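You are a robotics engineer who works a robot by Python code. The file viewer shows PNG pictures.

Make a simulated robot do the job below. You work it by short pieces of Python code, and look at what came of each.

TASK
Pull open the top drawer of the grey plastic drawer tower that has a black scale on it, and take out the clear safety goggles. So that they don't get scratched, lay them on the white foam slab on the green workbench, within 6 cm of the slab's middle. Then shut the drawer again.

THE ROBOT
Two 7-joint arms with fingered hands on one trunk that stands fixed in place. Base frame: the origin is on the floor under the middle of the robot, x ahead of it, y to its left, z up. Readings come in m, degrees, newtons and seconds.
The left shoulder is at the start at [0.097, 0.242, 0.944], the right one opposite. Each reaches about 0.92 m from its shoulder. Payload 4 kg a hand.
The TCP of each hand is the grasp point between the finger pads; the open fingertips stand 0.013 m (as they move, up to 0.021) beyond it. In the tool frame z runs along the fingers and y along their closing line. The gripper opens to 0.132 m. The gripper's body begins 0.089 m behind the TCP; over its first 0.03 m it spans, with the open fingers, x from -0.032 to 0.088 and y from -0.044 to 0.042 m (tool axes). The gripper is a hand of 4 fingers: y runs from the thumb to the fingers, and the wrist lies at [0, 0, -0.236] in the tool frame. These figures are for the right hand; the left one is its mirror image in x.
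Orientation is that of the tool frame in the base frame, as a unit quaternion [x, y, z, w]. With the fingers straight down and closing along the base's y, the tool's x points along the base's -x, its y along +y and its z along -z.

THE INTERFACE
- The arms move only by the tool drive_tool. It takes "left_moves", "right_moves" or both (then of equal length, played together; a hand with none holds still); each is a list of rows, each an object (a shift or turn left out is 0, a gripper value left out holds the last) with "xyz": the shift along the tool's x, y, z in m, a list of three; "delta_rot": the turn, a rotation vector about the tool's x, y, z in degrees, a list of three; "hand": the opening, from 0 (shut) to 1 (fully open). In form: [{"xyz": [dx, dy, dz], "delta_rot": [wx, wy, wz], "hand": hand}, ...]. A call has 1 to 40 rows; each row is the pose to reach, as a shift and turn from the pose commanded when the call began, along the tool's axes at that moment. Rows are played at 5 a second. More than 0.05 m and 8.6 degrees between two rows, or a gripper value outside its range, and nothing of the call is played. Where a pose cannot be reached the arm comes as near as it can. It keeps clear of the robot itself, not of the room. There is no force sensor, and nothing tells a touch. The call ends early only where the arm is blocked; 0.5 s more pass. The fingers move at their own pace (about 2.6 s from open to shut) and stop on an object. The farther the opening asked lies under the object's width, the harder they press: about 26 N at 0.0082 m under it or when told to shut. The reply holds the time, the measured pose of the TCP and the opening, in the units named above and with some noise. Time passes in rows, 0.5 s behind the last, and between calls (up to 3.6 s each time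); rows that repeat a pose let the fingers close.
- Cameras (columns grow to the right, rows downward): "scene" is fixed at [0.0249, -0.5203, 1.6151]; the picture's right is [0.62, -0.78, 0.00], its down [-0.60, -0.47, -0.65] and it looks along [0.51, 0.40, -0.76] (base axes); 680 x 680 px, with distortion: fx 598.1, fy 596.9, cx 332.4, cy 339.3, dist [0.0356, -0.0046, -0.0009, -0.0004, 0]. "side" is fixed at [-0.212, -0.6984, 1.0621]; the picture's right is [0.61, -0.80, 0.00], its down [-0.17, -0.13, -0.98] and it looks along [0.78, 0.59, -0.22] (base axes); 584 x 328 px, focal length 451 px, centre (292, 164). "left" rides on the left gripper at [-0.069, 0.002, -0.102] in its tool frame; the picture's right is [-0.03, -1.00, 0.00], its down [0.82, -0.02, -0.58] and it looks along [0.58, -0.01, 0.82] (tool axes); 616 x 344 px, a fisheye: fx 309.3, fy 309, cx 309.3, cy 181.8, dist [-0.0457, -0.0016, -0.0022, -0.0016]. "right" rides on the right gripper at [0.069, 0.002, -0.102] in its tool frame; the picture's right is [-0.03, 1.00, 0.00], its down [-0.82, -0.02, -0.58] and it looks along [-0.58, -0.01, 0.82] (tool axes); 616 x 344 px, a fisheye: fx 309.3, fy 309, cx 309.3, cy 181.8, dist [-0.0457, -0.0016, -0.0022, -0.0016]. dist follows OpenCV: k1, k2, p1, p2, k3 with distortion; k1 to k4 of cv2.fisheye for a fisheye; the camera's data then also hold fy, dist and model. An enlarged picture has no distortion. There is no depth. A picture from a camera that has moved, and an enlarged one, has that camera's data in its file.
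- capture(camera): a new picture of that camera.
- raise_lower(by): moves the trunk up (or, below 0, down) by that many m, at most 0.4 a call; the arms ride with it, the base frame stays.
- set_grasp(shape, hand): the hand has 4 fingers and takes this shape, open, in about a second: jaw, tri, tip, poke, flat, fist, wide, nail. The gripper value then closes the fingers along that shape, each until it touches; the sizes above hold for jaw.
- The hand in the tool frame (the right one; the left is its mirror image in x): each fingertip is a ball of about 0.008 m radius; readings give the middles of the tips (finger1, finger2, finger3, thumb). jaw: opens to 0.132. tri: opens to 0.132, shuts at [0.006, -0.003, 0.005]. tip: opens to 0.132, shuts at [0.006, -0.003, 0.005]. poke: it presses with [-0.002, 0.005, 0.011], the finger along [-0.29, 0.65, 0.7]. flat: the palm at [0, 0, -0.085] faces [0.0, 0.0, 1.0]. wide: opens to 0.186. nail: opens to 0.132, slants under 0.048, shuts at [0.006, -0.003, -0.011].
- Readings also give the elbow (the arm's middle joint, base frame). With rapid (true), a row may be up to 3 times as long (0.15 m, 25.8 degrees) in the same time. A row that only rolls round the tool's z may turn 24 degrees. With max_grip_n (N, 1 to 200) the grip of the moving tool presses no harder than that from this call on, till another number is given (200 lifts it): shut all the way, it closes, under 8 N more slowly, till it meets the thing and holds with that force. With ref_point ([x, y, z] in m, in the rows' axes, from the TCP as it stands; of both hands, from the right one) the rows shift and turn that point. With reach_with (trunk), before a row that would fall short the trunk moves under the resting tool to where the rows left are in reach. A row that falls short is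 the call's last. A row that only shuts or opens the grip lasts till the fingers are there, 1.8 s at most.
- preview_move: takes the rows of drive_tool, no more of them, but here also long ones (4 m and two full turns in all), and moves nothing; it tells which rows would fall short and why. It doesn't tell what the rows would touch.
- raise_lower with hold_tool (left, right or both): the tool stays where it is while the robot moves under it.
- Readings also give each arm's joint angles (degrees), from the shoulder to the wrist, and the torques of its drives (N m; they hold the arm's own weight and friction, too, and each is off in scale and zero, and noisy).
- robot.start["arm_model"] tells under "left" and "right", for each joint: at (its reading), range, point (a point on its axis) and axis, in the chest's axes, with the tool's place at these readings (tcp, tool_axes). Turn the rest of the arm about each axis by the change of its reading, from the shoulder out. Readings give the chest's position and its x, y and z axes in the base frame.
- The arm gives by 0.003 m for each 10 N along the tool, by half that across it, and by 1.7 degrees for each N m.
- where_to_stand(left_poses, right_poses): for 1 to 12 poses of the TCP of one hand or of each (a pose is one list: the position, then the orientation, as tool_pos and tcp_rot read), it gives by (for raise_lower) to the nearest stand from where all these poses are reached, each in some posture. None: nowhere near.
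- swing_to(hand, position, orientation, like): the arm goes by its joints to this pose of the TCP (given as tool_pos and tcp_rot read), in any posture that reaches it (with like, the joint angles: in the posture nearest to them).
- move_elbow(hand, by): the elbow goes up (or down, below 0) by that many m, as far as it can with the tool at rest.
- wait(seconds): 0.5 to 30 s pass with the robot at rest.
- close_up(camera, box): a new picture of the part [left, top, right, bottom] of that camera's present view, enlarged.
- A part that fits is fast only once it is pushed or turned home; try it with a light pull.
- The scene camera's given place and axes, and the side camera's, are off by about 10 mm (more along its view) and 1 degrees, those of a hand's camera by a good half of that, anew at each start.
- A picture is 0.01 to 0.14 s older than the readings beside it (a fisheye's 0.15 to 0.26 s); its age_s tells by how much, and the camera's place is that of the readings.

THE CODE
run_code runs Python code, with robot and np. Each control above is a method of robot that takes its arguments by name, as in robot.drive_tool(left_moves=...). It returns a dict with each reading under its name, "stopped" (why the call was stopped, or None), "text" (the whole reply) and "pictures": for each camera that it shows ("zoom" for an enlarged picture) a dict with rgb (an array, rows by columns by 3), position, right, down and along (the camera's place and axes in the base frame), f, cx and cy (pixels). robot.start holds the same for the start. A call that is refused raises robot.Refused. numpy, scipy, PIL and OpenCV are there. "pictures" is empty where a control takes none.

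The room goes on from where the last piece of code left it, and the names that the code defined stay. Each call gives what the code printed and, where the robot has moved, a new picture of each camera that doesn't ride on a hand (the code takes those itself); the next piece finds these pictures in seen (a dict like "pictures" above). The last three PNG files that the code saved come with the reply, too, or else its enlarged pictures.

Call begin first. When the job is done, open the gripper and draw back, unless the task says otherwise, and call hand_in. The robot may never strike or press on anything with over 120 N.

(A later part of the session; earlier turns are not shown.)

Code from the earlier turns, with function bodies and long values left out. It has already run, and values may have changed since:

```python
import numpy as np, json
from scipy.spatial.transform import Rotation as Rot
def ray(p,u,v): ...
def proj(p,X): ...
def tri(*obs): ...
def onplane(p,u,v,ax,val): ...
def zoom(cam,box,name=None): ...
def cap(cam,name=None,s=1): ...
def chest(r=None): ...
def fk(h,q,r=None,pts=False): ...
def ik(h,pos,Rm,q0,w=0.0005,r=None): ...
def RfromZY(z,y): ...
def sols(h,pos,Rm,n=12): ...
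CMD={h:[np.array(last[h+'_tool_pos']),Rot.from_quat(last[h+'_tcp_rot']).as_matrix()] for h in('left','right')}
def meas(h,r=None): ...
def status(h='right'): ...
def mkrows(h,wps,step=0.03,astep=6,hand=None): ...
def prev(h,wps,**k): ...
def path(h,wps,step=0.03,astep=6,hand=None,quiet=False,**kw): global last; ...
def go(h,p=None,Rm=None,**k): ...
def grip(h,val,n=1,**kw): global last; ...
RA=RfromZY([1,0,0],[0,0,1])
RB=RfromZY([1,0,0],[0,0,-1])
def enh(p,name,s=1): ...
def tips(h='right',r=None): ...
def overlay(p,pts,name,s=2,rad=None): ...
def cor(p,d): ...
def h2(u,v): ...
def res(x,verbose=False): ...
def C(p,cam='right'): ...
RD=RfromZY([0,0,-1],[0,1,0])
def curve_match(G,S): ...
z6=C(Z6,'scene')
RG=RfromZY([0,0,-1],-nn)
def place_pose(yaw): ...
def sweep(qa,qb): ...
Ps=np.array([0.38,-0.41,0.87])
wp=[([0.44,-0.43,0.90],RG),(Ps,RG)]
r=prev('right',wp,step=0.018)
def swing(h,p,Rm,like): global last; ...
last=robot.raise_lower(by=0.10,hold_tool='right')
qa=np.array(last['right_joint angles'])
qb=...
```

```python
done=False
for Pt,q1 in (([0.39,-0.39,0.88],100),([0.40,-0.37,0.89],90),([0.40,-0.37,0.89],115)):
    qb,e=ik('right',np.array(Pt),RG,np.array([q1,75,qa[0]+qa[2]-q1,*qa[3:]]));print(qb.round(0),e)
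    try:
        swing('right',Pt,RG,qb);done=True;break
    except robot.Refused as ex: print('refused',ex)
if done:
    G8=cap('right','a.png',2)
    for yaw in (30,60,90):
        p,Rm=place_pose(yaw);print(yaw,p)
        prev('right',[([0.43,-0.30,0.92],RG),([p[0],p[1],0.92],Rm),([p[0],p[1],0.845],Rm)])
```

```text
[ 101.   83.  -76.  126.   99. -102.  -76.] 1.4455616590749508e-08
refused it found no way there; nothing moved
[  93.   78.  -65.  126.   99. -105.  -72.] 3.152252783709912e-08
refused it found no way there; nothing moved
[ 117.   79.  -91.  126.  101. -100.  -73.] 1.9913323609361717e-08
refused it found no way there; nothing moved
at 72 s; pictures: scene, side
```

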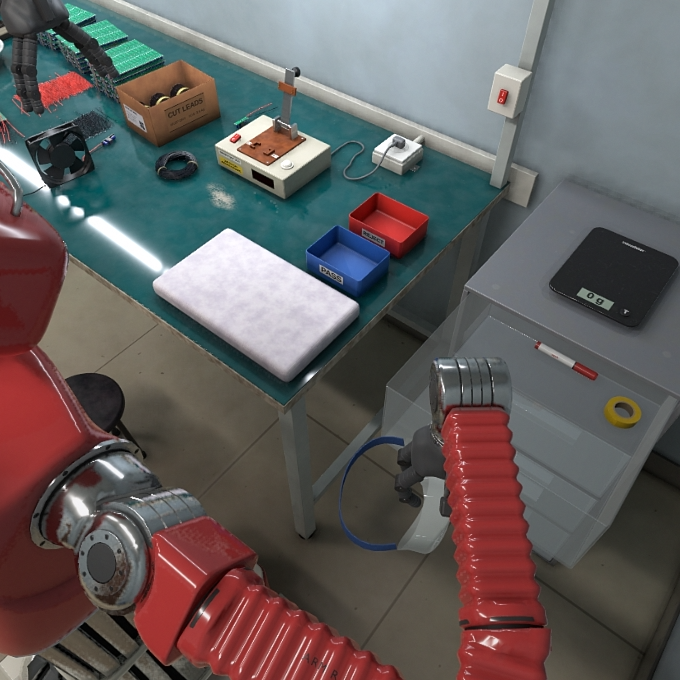

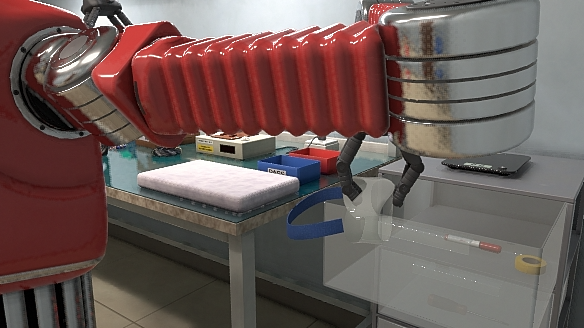

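```python
p,Rm=place_pose(60)
def pv(wps,**k):
    rows,_,_=mkrows('right',wps,**k)
    r=robot.preview_move(right_moves=rows);print(len(rows),r['text'].split('\n')[0][:260])
tail=[([p[0],p[1],0.92],Rm),([p[0],p[1],0.845],Rm)]
pv([([0.43,-0.30,0.92],RG)]+tail)
pv([([0.33,-0.41,0.87],RG),([0.33,-0.30,0.88],RG),([0.42,-0.2,0.91],RG)]+tail)
pv([([0.33,-0.41,0.87],RG),([0.33,-0.41,0.78],RG),([0.36,-0.30,0.78],RG),([0.37,-0.25,0.90],RG)]+tail)
pv([([0.34,-0.45,0.87],RG),([0.34,-0.45,0.75],RG),([0.39,-0.33,0.75],RG),([0.39,-0.30,0.90],RG)]+tail,step=0.035)
```

```text
22 right hand would fall short: row 13, 14, 15, 16, 17, 18, 19, 20, 21, 22 (row 13: joint 2 at its end (1 is at the shoulder); short by 0.023 m and 2.0 degrees; another posture of the arm reaches the last pose; with reach_with the robot looks for a place from whi
25 right hand would fall short: row 16, 17, 18, 19, 20, 21, 22, 23, 24, 25 (row 16: joint 2 at its end (1 is at the shoulder); short by 0.025 m and 2.0 degrees; another posture of the arm reaches the last pose; with reach_with the robot looks for a place from whi
30 right hand would fall short: row 21, 22, 23, 24, 25, 26, 27, 28, 29, 30 (row 21: joint 2 at its end (1 is at the shoulder); short by 0.02 m and 2.0 degrees; another posture of the arm reaches the last pose; with reach_with the robot looks for a place from whic
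30 every row is in reach
at 72 s; pictures: scene, side
```

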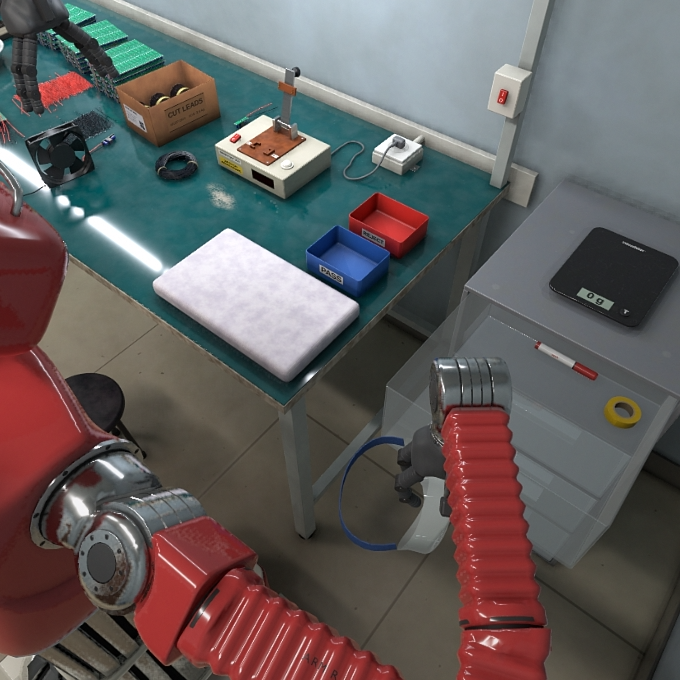

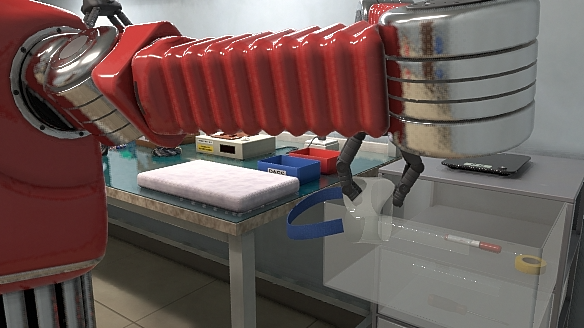

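```python
path('right',[([0.34,-0.45,0.87],RG),([0.34,-0.45,0.75],RG),([0.39,-0.33,0.75],RG),([0.39,-0.30,0.90],RG)],step=0.02)
pv([([0.45,-0.18,0.92],RG)]+tail,step=0.02)
G8=cap('right','a.png',2)
```

```text
t 77.7 right pos [ 0.388  -0.3004  0.9011] err mm [-2.  -0.4  1.1] ang err [0.2 0.2 0.2] w 0.0408 stopped None
  q [-31.9, 112.3, 55.3, 130.7, 109.3, -87.2, -63.3] tau [7.53, 6.01, 4.74, -2.91, 0.13, 0.09, 0.03] elbow [0.187, -0.5589, 1.1451] chest [0.0485, -0.0002, 1.0425]
25 right hand would fall short: row 12, 13, 14, 15, 16, 17, 18, 19, 20, 21, 22, 23, 24, 25 (row 12: joint 2 at its end (1 is at the shoulder); short by 0.015 m and 2.0 degrees; another posture of the arm reaches the last pose; with reach_with the robot looks for
at 78 s; pictures: scene, side, a.png
```

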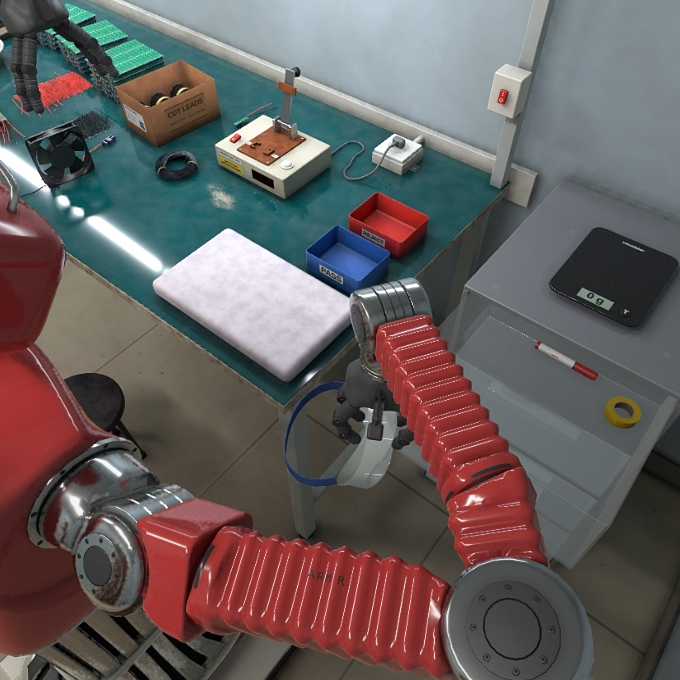

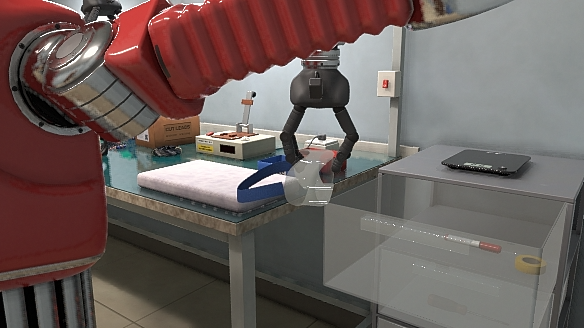

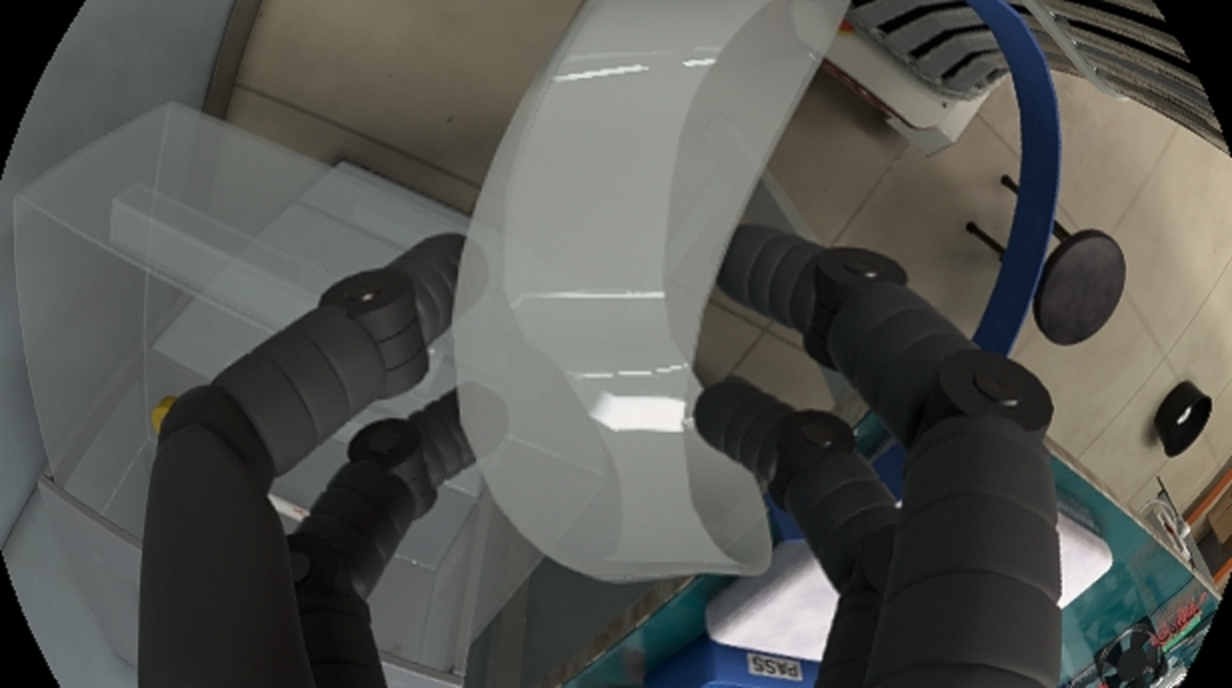

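```python
path('right',[([0.33,-0.42,0.80],RG)],step=0.02)
last=robot.move_elbow(hand='right',by=-0.12);status();print(last['text'][:100])
```

```text
t 80.0 right pos [ 0.3289 -0.4212  0.8014] err mm [-1.1 -1.2  1.4] ang err [0.3 0.1 0.2] w 0.0406 stopped None
  q [-32.0, 79.0, 46.9, 135.4, 87.2, -98.2, -83.1] tau [3.65, 7.78, 4.76, 1.07, 0.08, -0.01, 0.09] elbow [0.0547, -0.5916, 0.9913] chest [0.0482, -0.0001, 1.0426]
t 81.7 right pos [ 0.3277 -0.4208  0.8023] err mm [-2.3 -0.8  2.3] ang err [0.2 0.2 0.2] w 0.0406 stopped None
  q [-2.0, 67.0, 25.7, 135.4, 82.0, -114.0, -84.5] tau [3.93, 9.91, 4.33, 1.6, 0.14, 0.11, 0.13] elbow [0.0671, -0.5736, 0.9108] chest [0.0486, 0.0, 1.042]
time_s: 81.7
left_tool_pos: [0.4988, 0.4392, 1.1]
left_tcp_rot: [-0.701, 0.701, -0.092, -0.091]
left
at 82 s; pictures: scene, side
```

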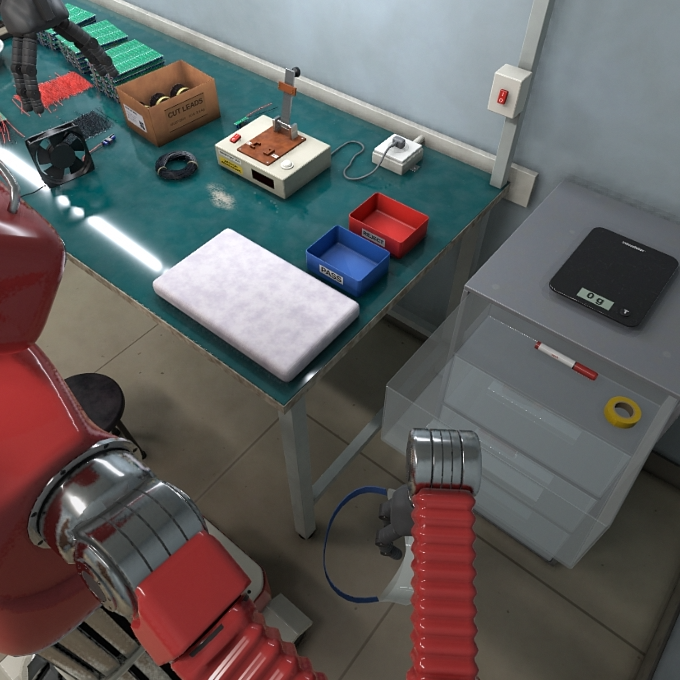

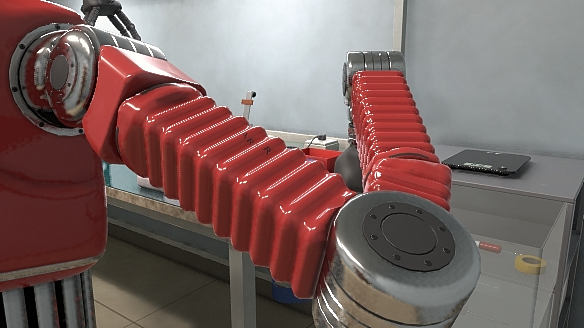

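```python
path('right',[([0.39,-0.31,0.80],RG)],step=0.02)
if last['right_joint angles'][0]<35:
    last=robot.move_elbow(hand='right',by=-0.08);status()
pv([([0.40,-0.29,0.91],RG),([0.45,-0.18,0.92],RG)]+tail,step=0.02)
```

```text
t 83.5 right pos [ 0.3876 -0.3097  0.8014] err mm [-2.4  0.3  1.4] ang err [-0.   0.1  0.1] w 0.0404 stopped None
  q [-23.2, 120.8, 24.8, 133.4, 100.7, -63.7, -64.2] tau [8.34, 6.18, 4.3, -1.38, 0.06, 0.1, 0.02] elbow [0.1984, -0.5391, 1.1798] chest [0.0507, 0.0008, 1.0374]
t 85.0 right pos [ 0.3871 -0.3097  0.8017] err mm [-2.9  0.3  1.7] ang err [-0.   0.1  0.1] w 0.0404 stopped None
  q [-46.2, 108.9, 53.3, 133.3, 94.1, -79.3, -62.0] tau [7.6, 5.04, 4.86, -0.9, 0.02, 0.13, 0.09] elbow [0.194, -0.5693, 1.0976] chest [0.0488, 0.0001, 1.0403]
31 right hand would fall short: row 18, 19, 20, 21, 22, 23, 24, 25, 26, 27, 28, 29, 30, 31 (row 18: joint 2 at its end (1 is at the shoulder); short by 0.015 m and 2.0 degrees; another posture of the arm reaches the last pose; with reach_with the robot looks for
at 85 s; pictures: scene, side
```

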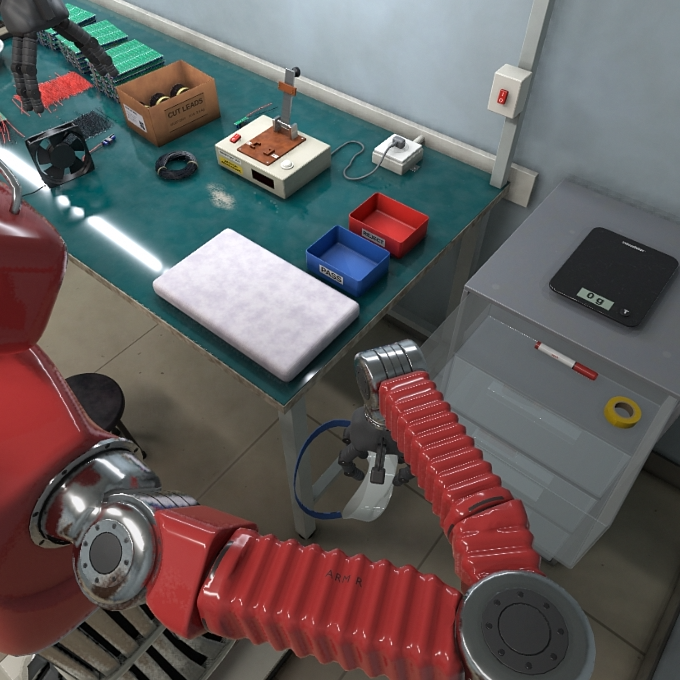

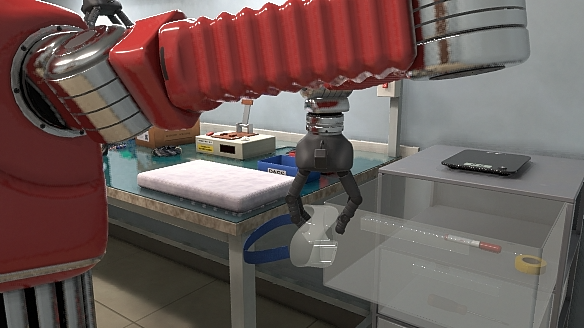

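```python
def elbow(by):
    global last
    last=robot.move_elbow(hand='right',by=by);print('  elbow',last['right_joint angles'],last['right_elbow'],last['stopped'])
path('right',[([0.33,-0.43,0.74],RG)],step=0.03)
elbow(round(max(-0.3,0.85-last['right_elbow'][2]),3))
for pt in ([0.35,-0.39,0.74],[0.37,-0.35,0.74],[0.385,-0.31,0.74]):
    q=last['right_joint angles']
    if q[1]>85: break
    go('right',pt,RG,step=0.049,quiet=True);print(pt,last['right_joint angles'],last['right_elbow'])
    by=round(0.86-last['right_elbow'][2],3)
    if by<-0.01: elbow(by)
status()
pv([([0.39,-0.30,0.91],RG),([0.45,-0.18,0.92],RG)]+tail,step=0.025)
```

```text
t 86.5 right pos [ 0.3295 -0.4302  0.7406] err mm [-0.5 -0.2  0.6] ang err [ 0.4 -0.   0.2] w 0.0404 stopped None
  q [-44.4, 79.1, 47.1, 133.4, 79.9, -88.0, -85.6] tau [3.38, 6.26, 4.78, 1.87, 0.06, -0.02, 0.11] elbow [0.0424, -0.5932, 0.996] chest [0.0493, 0.0001, 1.0402]
  elbow [-4.1, 56.7, 23.1, 133.4, 68.8, -114.9, -93.0] [0.0497, -0.5437, 0.8488] None
[0.35, -0.39, 0.74] [5.1, 66.3, 6.8, 134.2, 73.0, -106.8, -81.4] [0.085, -0.5685, 0.8925]
  elbow [6.5, 60.2, 8.7, 134.2, 70.2, -112.6, -83.7] [0.0855, -0.548, 0.8608] None
[0.37, -0.35, 0.74] [22.1, 62.4, -10.0, 134.0, 71.6, -110.2, -74.6] [0.1319, -0.5521, 0.8781]
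  elbow [21.3, 60.1, -8.0, 134.0, 70.5, -112.5, -75.5] [0.1328, -0.5486, 0.8645] None
[0.385, -0.31, 0.74] [33.2, 56.0, -21.0, 133.4, 69.5, -114.6, -68.7] [0.1727, -0.5302, 0.8556]
t 92.0 right pos [ 0.3841 -0.3103  0.7413] err mm [-0.9 -0.3  1.3] ang err [-0.   0.1  0.1] w 0.0402 stopped None
  q [33.2, 56.0, -21.0, 133.4, 69.5, -114.6, -68.7] tau [7.31, 6.95, 4.38, 3.47, 0.24, 0.11, 0.03] elbow [0.1727, -0.5302, 0.8556] chest [0.0497, -0.0003, 1.0378]
27 every row is in reach
at 92 s; pictures: scene, side
```

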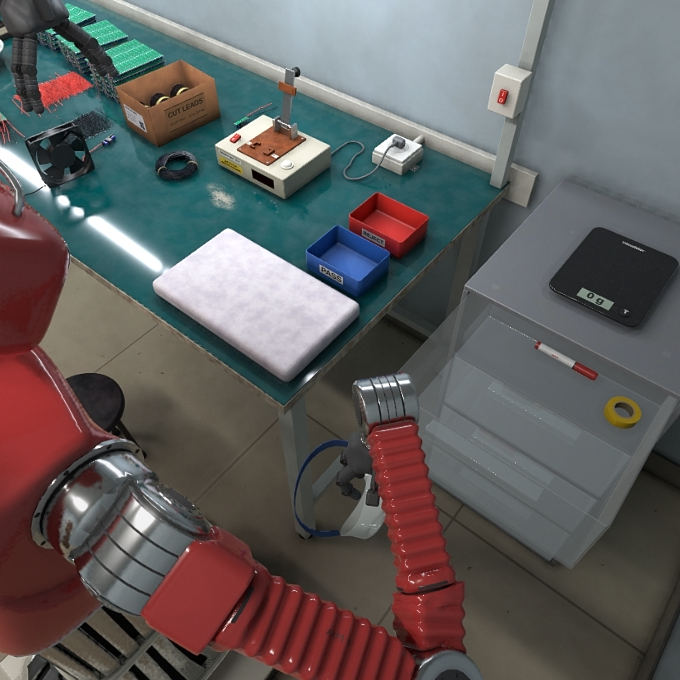

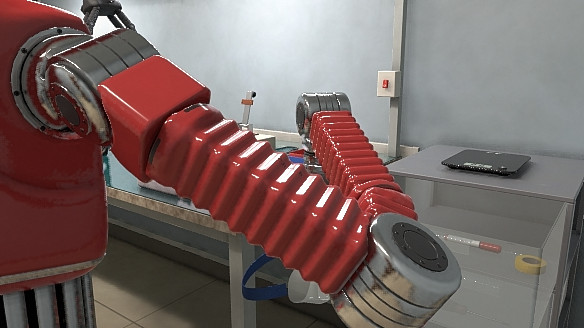

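```python
path('right',[([0.39,-0.30,0.91],RG),([0.45,-0.18,0.92],RG),tail[0]],step=0.025)
last=robot.wait(seconds=0.5)
G9=cap('right','a.png',2);L2=cap('left','b.png',2)
```

```text
t 97.2 right pos [0.5624 0.0679 0.9215] err mm [-2.5 -1.1  1.5] ang err [ 0.   0.  -0.1] w 0.0402 stopped None
  q [110.5, 1.4, -83.0, 69.1, 96.4, -100.1, -81.0] tau [15.94, 1.53, 5.5, -0.3, 0.05, 0.11, 0.13] elbow [0.417, -0.222, 1.0979] chest [0.0498, -0.0007, 1.0381]
at 98 s; pictures: scene, side, a.png, b.png
```

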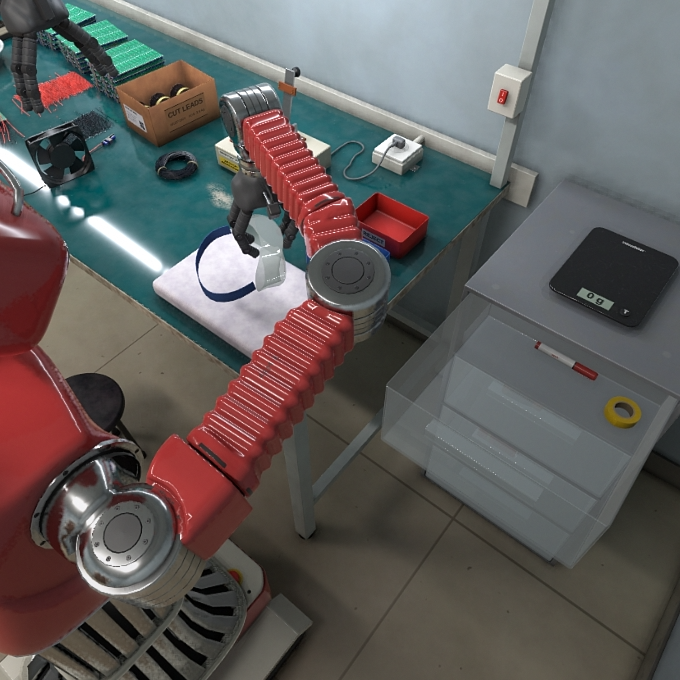

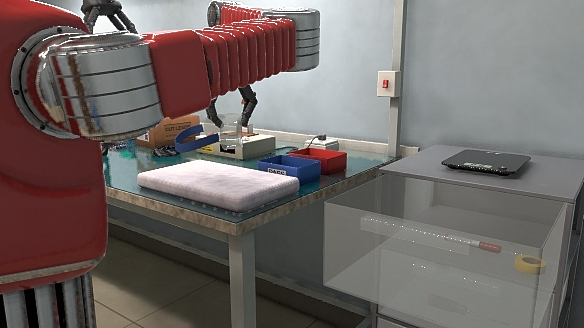

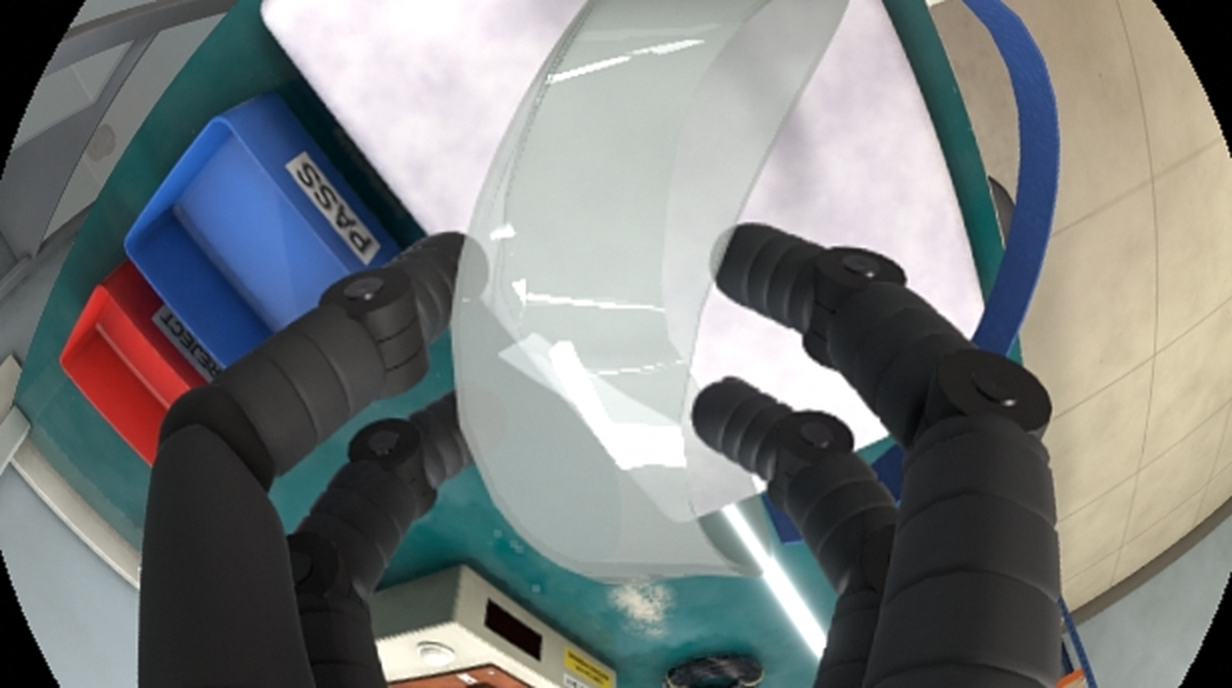

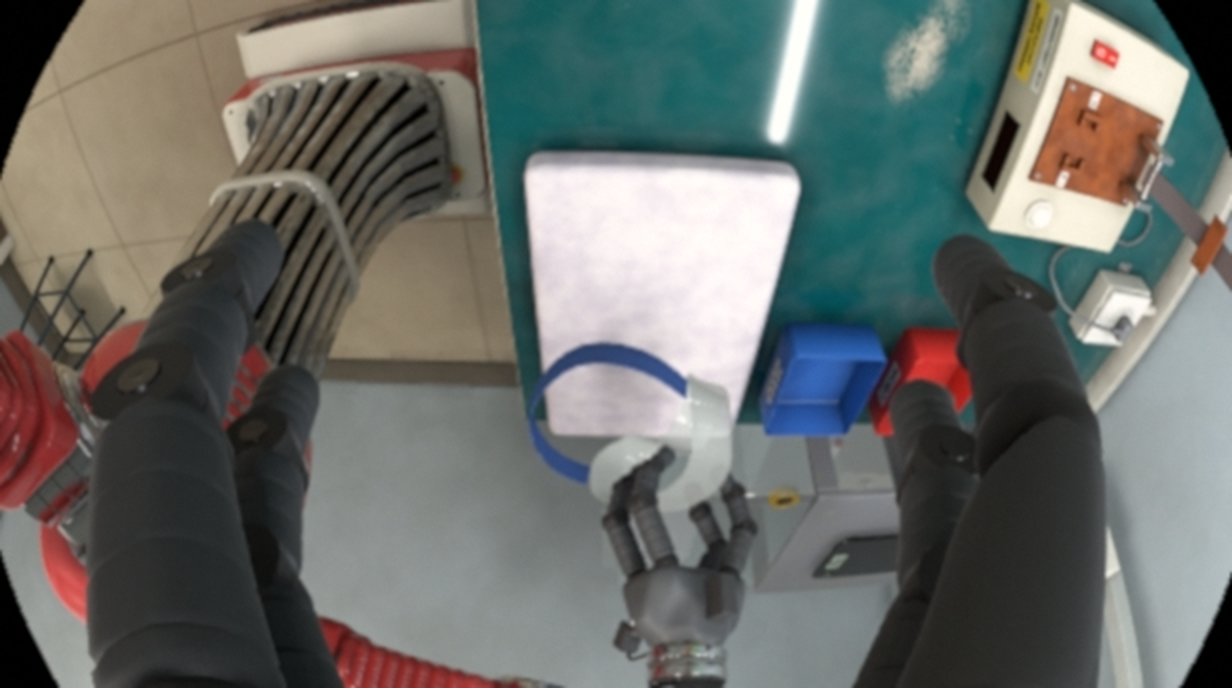

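```python
print(tri((C(G9),*h2(266,18)),(z6,600,309)),tri((C(G9),*h2(682,520)),(z6,254,112)))
p,Rm=place_pose(60);RP=Rm;PP=p+np.array([0.004,-0.001,0])
go('right',[PP[0],PP[1],0.860],RP,step=0.01)
last=robot.wait(seconds=0.5);status()
G10=cap('right','a.png',2)
Z12=zoom('side',[150,110,300,215],'b.png')
```

```text
(array([ 0.6478, -0.0717,  0.7733]), [0.0015, 0.0015]) (array([0.6322, 0.2637, 0.7912]), [0.0015, 0.0015])
t 99.5 right pos [0.5687 0.0668 0.8618] err mm [-0.2 -1.2  1.8] ang err [ 0.1 -0.1 -0.1] w 0.0402 stopped None
  q [105.8, 2.3, -86.4, 71.2, 93.2, -95.1, -80.7] tau [15.52, 0.57, 5.38, -0.45, 0.1, 0.09, 0.03] elbow [0.4208, -0.226, 1.0676] chest [0.0499, -0.0003, 1.0377]
t 100.0 right pos [0.5687 0.0667 0.8617] err mm [-0.2 -1.3  1.7] ang err [ 0.1 -0.1 -0.1] w 0.0402 stopped None
  q [105.8, 2.3, -86.4, 71.2, 93.2, -95.1, -80.8] tau [16.0, 0.91, 5.54, -0.21, 0.14, 0.03, 0.08] elbow [0.4208, -0.226, 1.0676] chest [0.05, -0.0003, 1.0377]
at 100 s; pictures: scene, side, a.png, b.png
```

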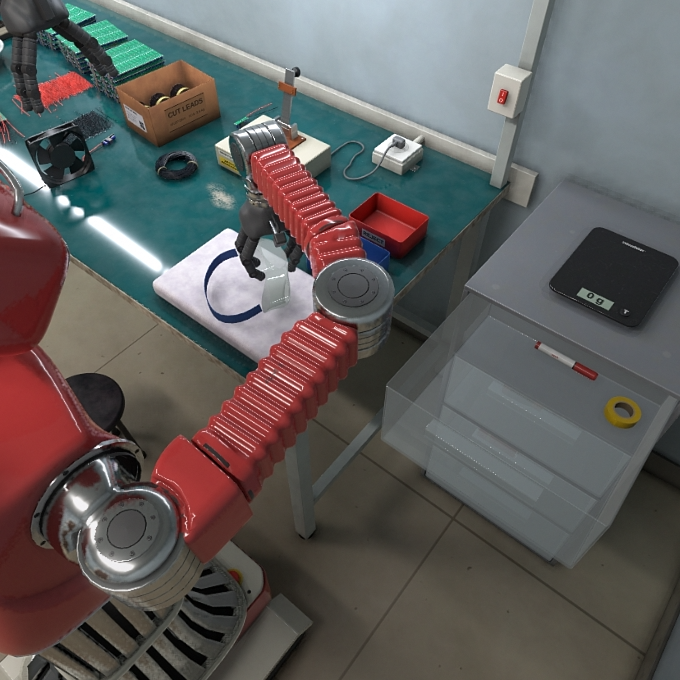

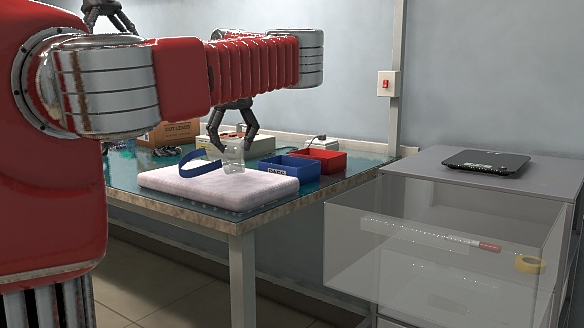

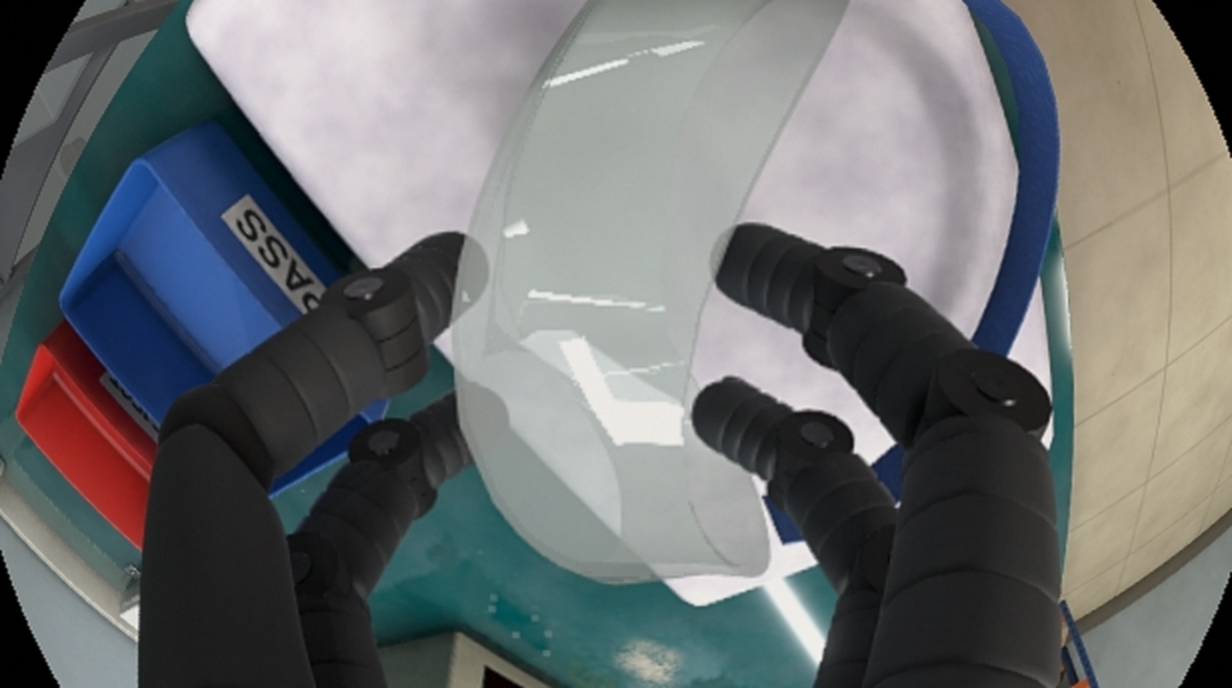

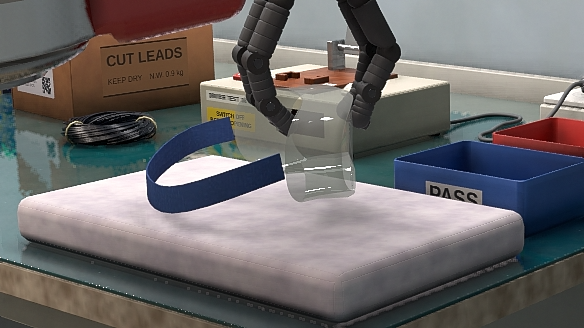

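```python
from scipy.ndimage import map_coordinates,gaussian_filter
def gray(p): return p['rgb'].astype(float).mean(2)
def samp(p,X,im=None):
    uv=proj(C(p),X);return map_coordinates(gray(p) if im is None else im,[uv[:,1],uv[:,0]],order=1)
def bp(p): a=gray(p);return gaussian_filter(a,1)-gaussian_filter(a,6)
uvs=[(u,v) for u in range(130,225,2) for v in range(5,90,2) if v<(u-120)*1.1 and u<245-v*0.4]
b9,b10=bp(G9),bp(G10);c10=C(G10)
rays_=np.array([ray(c10,*uv)[1] for uv in uvs]);o=c10['position']
sc_=[]
for z in np.arange(0.775,0.81,0.002):
    X=o+rays_*((z-o[2])/rays_[:,2])[:,None]
    sc_.append((round(z,3),round(np.corrcoef(samp(G9,X,b9),samp(G10,X,b10))[0,1],2)))
print([(float(a),float(b)) for a,b in sc_])
def strap(p):
    a=p['rgb'].astype(float);m=((a[...,2]-a[...,0])>25)&((a[...,2]-a[...,1])>18);m[:, :480]=0;m[175:]=0;m[:10]=0
    yy,xx=np.nonzero(m);return np.round([xx.mean(),yy.mean(),len(xx)],1)
print(strap(G9),strap(G10))
for z in (0.855,0.851,0.848):
    go('right',[PP[0],PP[1],z],RP,step=0.003,quiet=True)
    gg=cap('right');print(z,meas('right')[0],strap(gg),last['right_grip_width'],last['right_joint torques'])
Z12=zoom('side',[170,130,270,200],'b.png')
G11=cap('right','a.png',2)
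```

```text
[(0.775, 0.68), (0.777, 0.68), (0.779, 0.68), (0.781, 0.67), (0.783, 0.66), (0.785, 0.64), (0.787, 0.62), (0.789, 0.6), (0.791, 0.57), (0.793, 0.54), (0.795, 0.51), (0.797, 0.47), (0.799, 0.43), (0.801, 0.39), (0.803, 0.35), (0.805, 0.31), (0.807, 0.27), (0.809, 0.23)]
[ 511.6   93.3 3317. ] [ 511.9   92.5 3276. ]
0.855 [0.5678 0.0675 0.8561] [ 511.9   92.4 3293. ] 0.0402 [15.67, 1.27, 5.57, 0.0, 0.1, 0.08, 0.03]
0.851 [0.567  0.0662 0.8533] [ 512.    92.5 3259. ] 0.0402 [15.71, 1.2, 5.52, 0.1, 0.08, 0.09, 0.12]
0.848 [0.5672 0.0674 0.8501] [ 512.1   92.5 3242. ] 0.0402 [15.88, 1.05, 5.58, 0.11, 0.09, 0.08, 0.11]
at 102 s; pictures: scene, side, b.png, a.png
```

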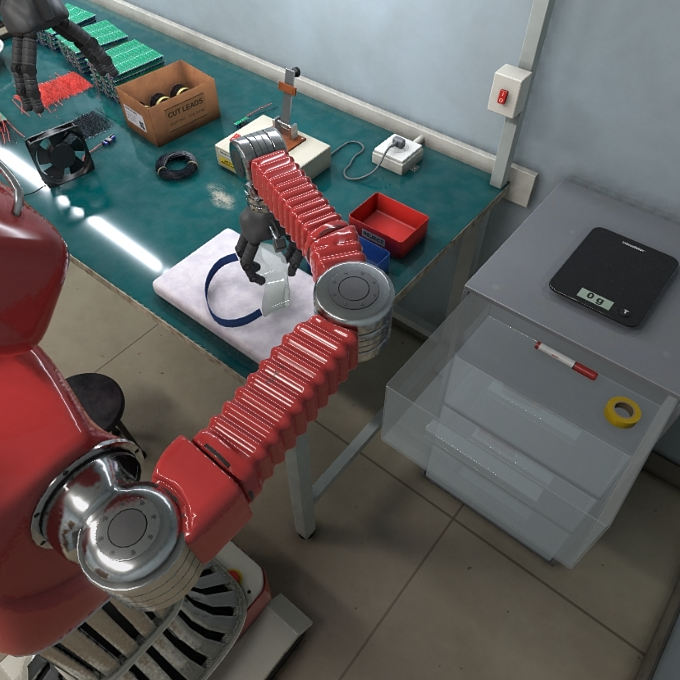

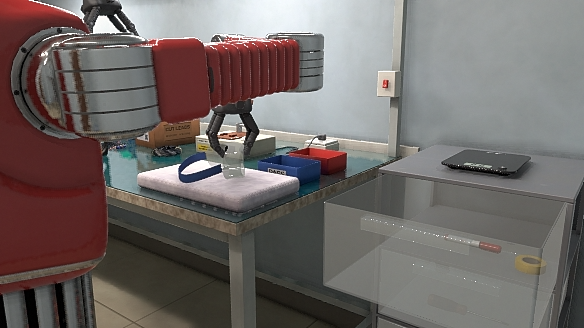

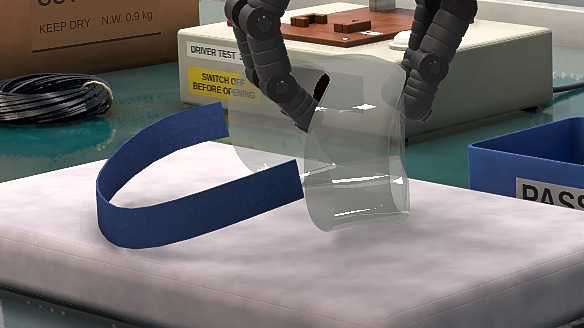

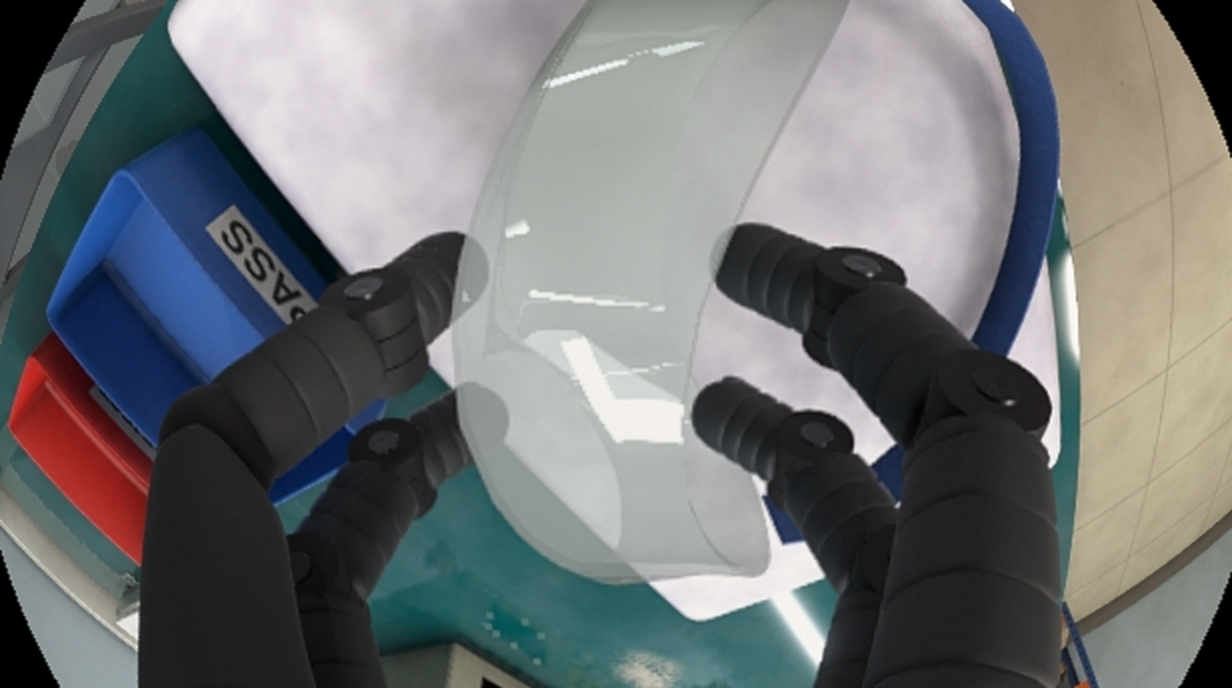

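```python
ref=strap(cap('right'))
for z in np.arange(0.846,0.829,-0.002):
    go('right',[PP[0],PP[1],z],RP,step=0.003,quiet=True)
    gg=cap('right');st=strap(gg);print(round(z,3),meas('right')[0],st,last['right_grip_width'],last['right_joint torques'])
    if last['right_joint torques'][0]<14.6 or abs(st[0]-ref[0])>1.2: break
Z12=zoom('side',[170,130,270,200],'b.png')
G11=cap('right','a.png',2)
```

```text
0.846 [0.5685 0.0676 0.8491] [ 513.1   92.2 3163. ] 0.0406 [15.26, 1.12, 5.54, -0.32, 0.2, 0.03, 0.02]
0.844 [0.5671 0.068  0.8472] [ 514.    92.5 3201. ] 0.0406 [14.73, 1.2, 4.79, 0.04, -0.04, 0.04, 0.04]
at 103 s; pictures: scene, side, b.png, a.png
```

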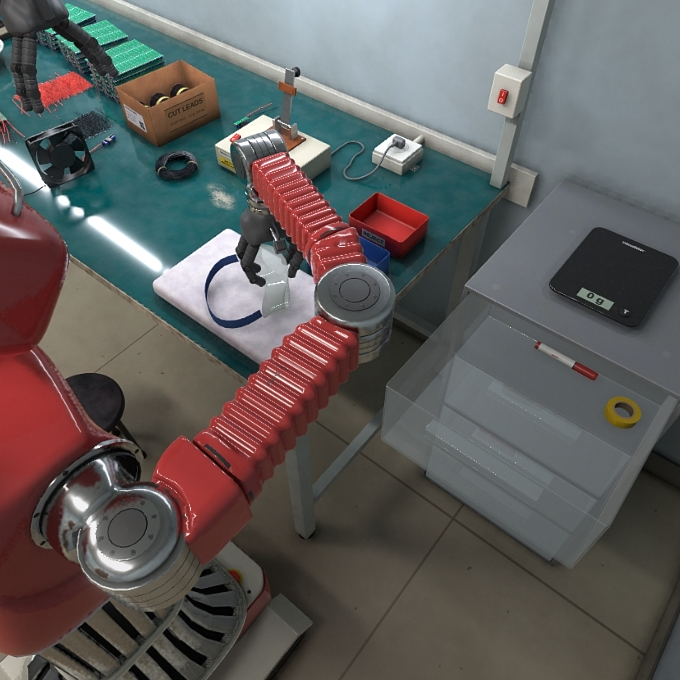

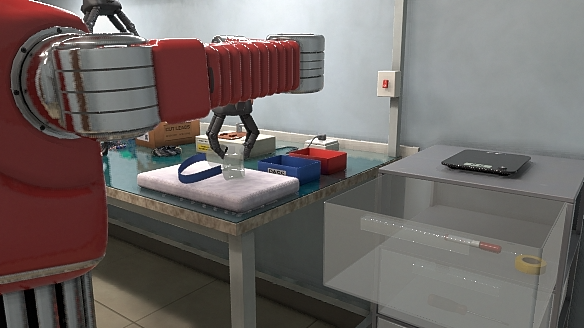

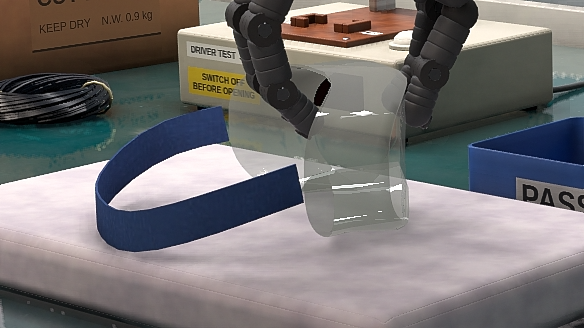

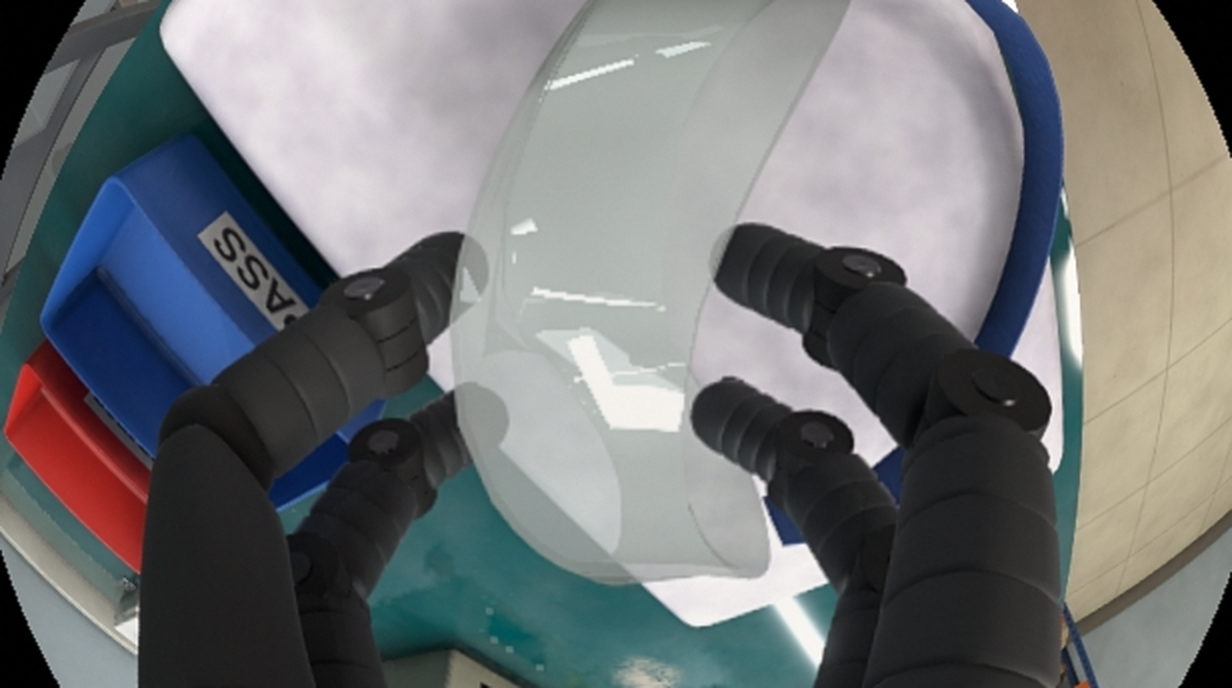

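```python
last=robot.drive_tool(right_moves=[{'hand':v} for v in (0.33,0.36,0.42,0.52,0.62,0.62)]);status()
G12=cap('right')
go('right',[PP[0],PP[1],0.96],RP,step=0.012)
last=robot.wait(seconds=0.5)
G13=cap('right','a.png',2)
Z12=zoom('side',[150,120,300,220],'b.png')
```

```text
t 105.7 right pos [0.5686 0.0678 0.8454] err mm [-0.3 -0.2  1.4] ang err [ 0.1 -0.1 -0.1] w 0.08 stopped None
  q [104.4, 2.5, -86.9, 71.8, 92.1, -94.0, -80.4] tau [15.5, 0.91, 5.35, -0.1, 0.12, 0.04, 0.07] elbow [0.4226, -0.2284, 1.0583] chest [0.0499, -0.0003, 1.0377]
t 108.2 right pos [0.5671 0.0676 0.9612] err mm [-1.8 -0.4  1.2] ang err [ 0.1 -0.1 -0.1] w 0.08 stopped None
  q [115.0, 0.1, -82.2, 64.8, 99.3, -102.7, -83.2] tau [15.19, 1.41, 4.93, -1.01, 0.08, 0.03, 0.13] elbow [0.41, -0.2095, 1.1232] chest [0.05, 0.0, 1.0376]
at 109 s; pictures: scene, side, a.png, b.png
```

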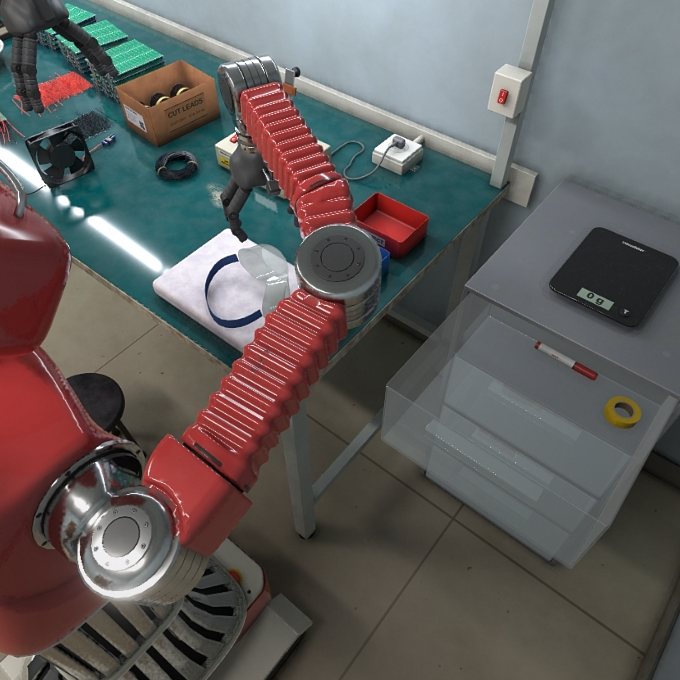

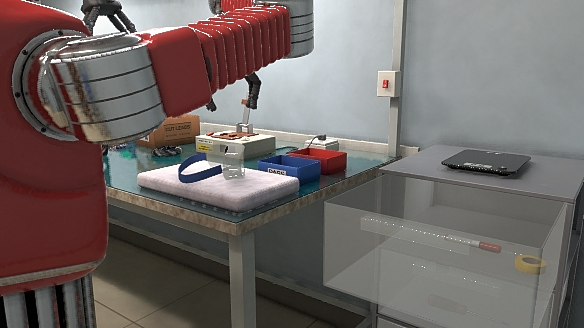

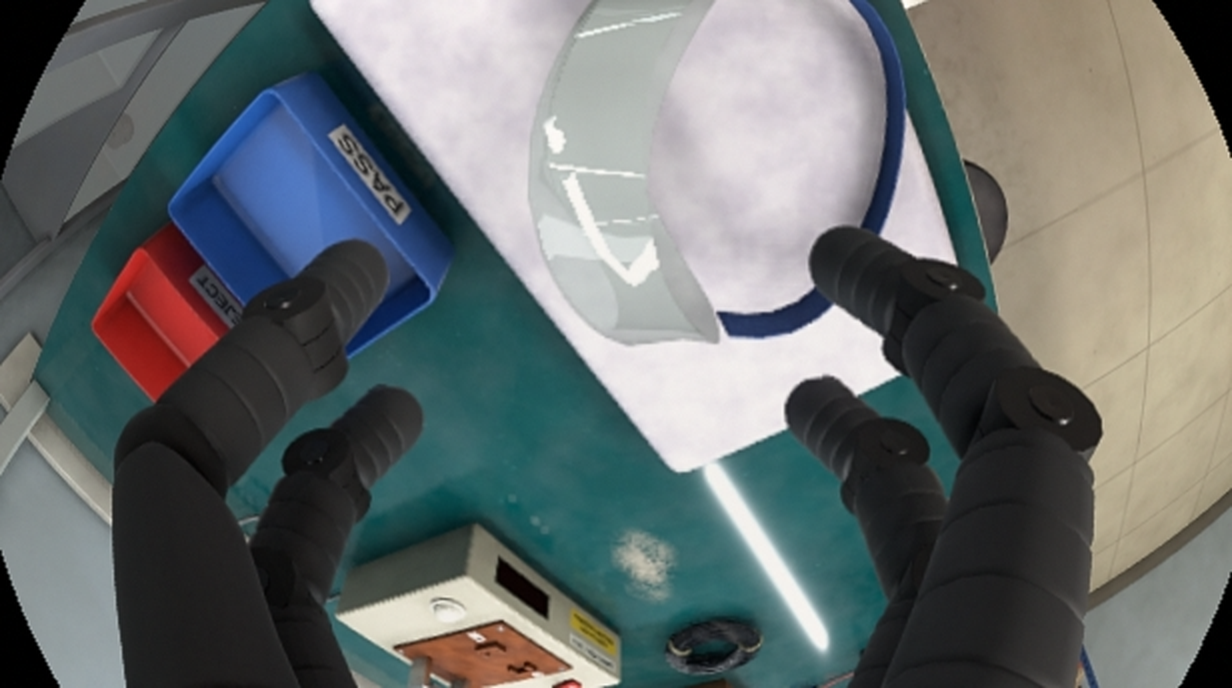

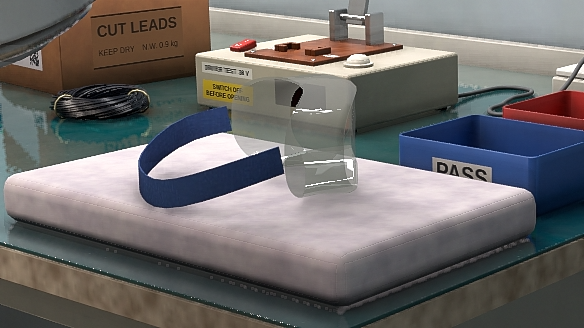

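```python
path('right',[([0.50,-0.10,0.96],RG),([0.41,-0.33,0.92],RD)],step=0.03,hand=0.0)
Z13=zoom('scene',[140,210,380,400],'a.png')
RC=RfromZY([1,0,0],[0,1,0])
R45=RfromZY([1,0,-1],[0,1,0])
for Rm in (RA,RC,RB):
    pv([([0.41,-0.38,0.82],RD),([0.45,-0.42,0.70],Rm),([0.78,-0.42,0.70],Rm)],step=0.03,astep=8)
```

```text
t 112.4 right pos [ 0.4093 -0.3298  0.9217] err mm [-0.7  0.2  1.7] ang err [-0.1 -0.1  0.2] w 0.0001 stopped None
  q [118.7, 72.2, -87.0, 124.8, 105.9, -103.0, -35.7] tau [8.62, -1.87, 4.87, -2.13, 0.22, -0.05, 0.13] elbow [0.1966, -0.5699, 1.079] chest [0.0502, -0.0004, 1.0364]
30 right hand would fall short: row 15 (row 15: joint 3 at its end (1 is at the shoulder); short by 0.004 m and 3.0 degrees; another posture of the arm reaches the last pose; with reach_with the robot looks for a place from which the rows are in reach)
27 every row is in reach
30 right hand would fall short: row 10, 11, 12, 13, 14, 15, 16, 17, 18, 19, 20, 21 (row 10: joint 4 at its end (1 is at the shoulder); short by 0.009 m and 10.0 degrees; another posture of the arm reaches the last pose; with reach_with the robot looks for a place
at 112 s; pictures: scene, side, a.png
```

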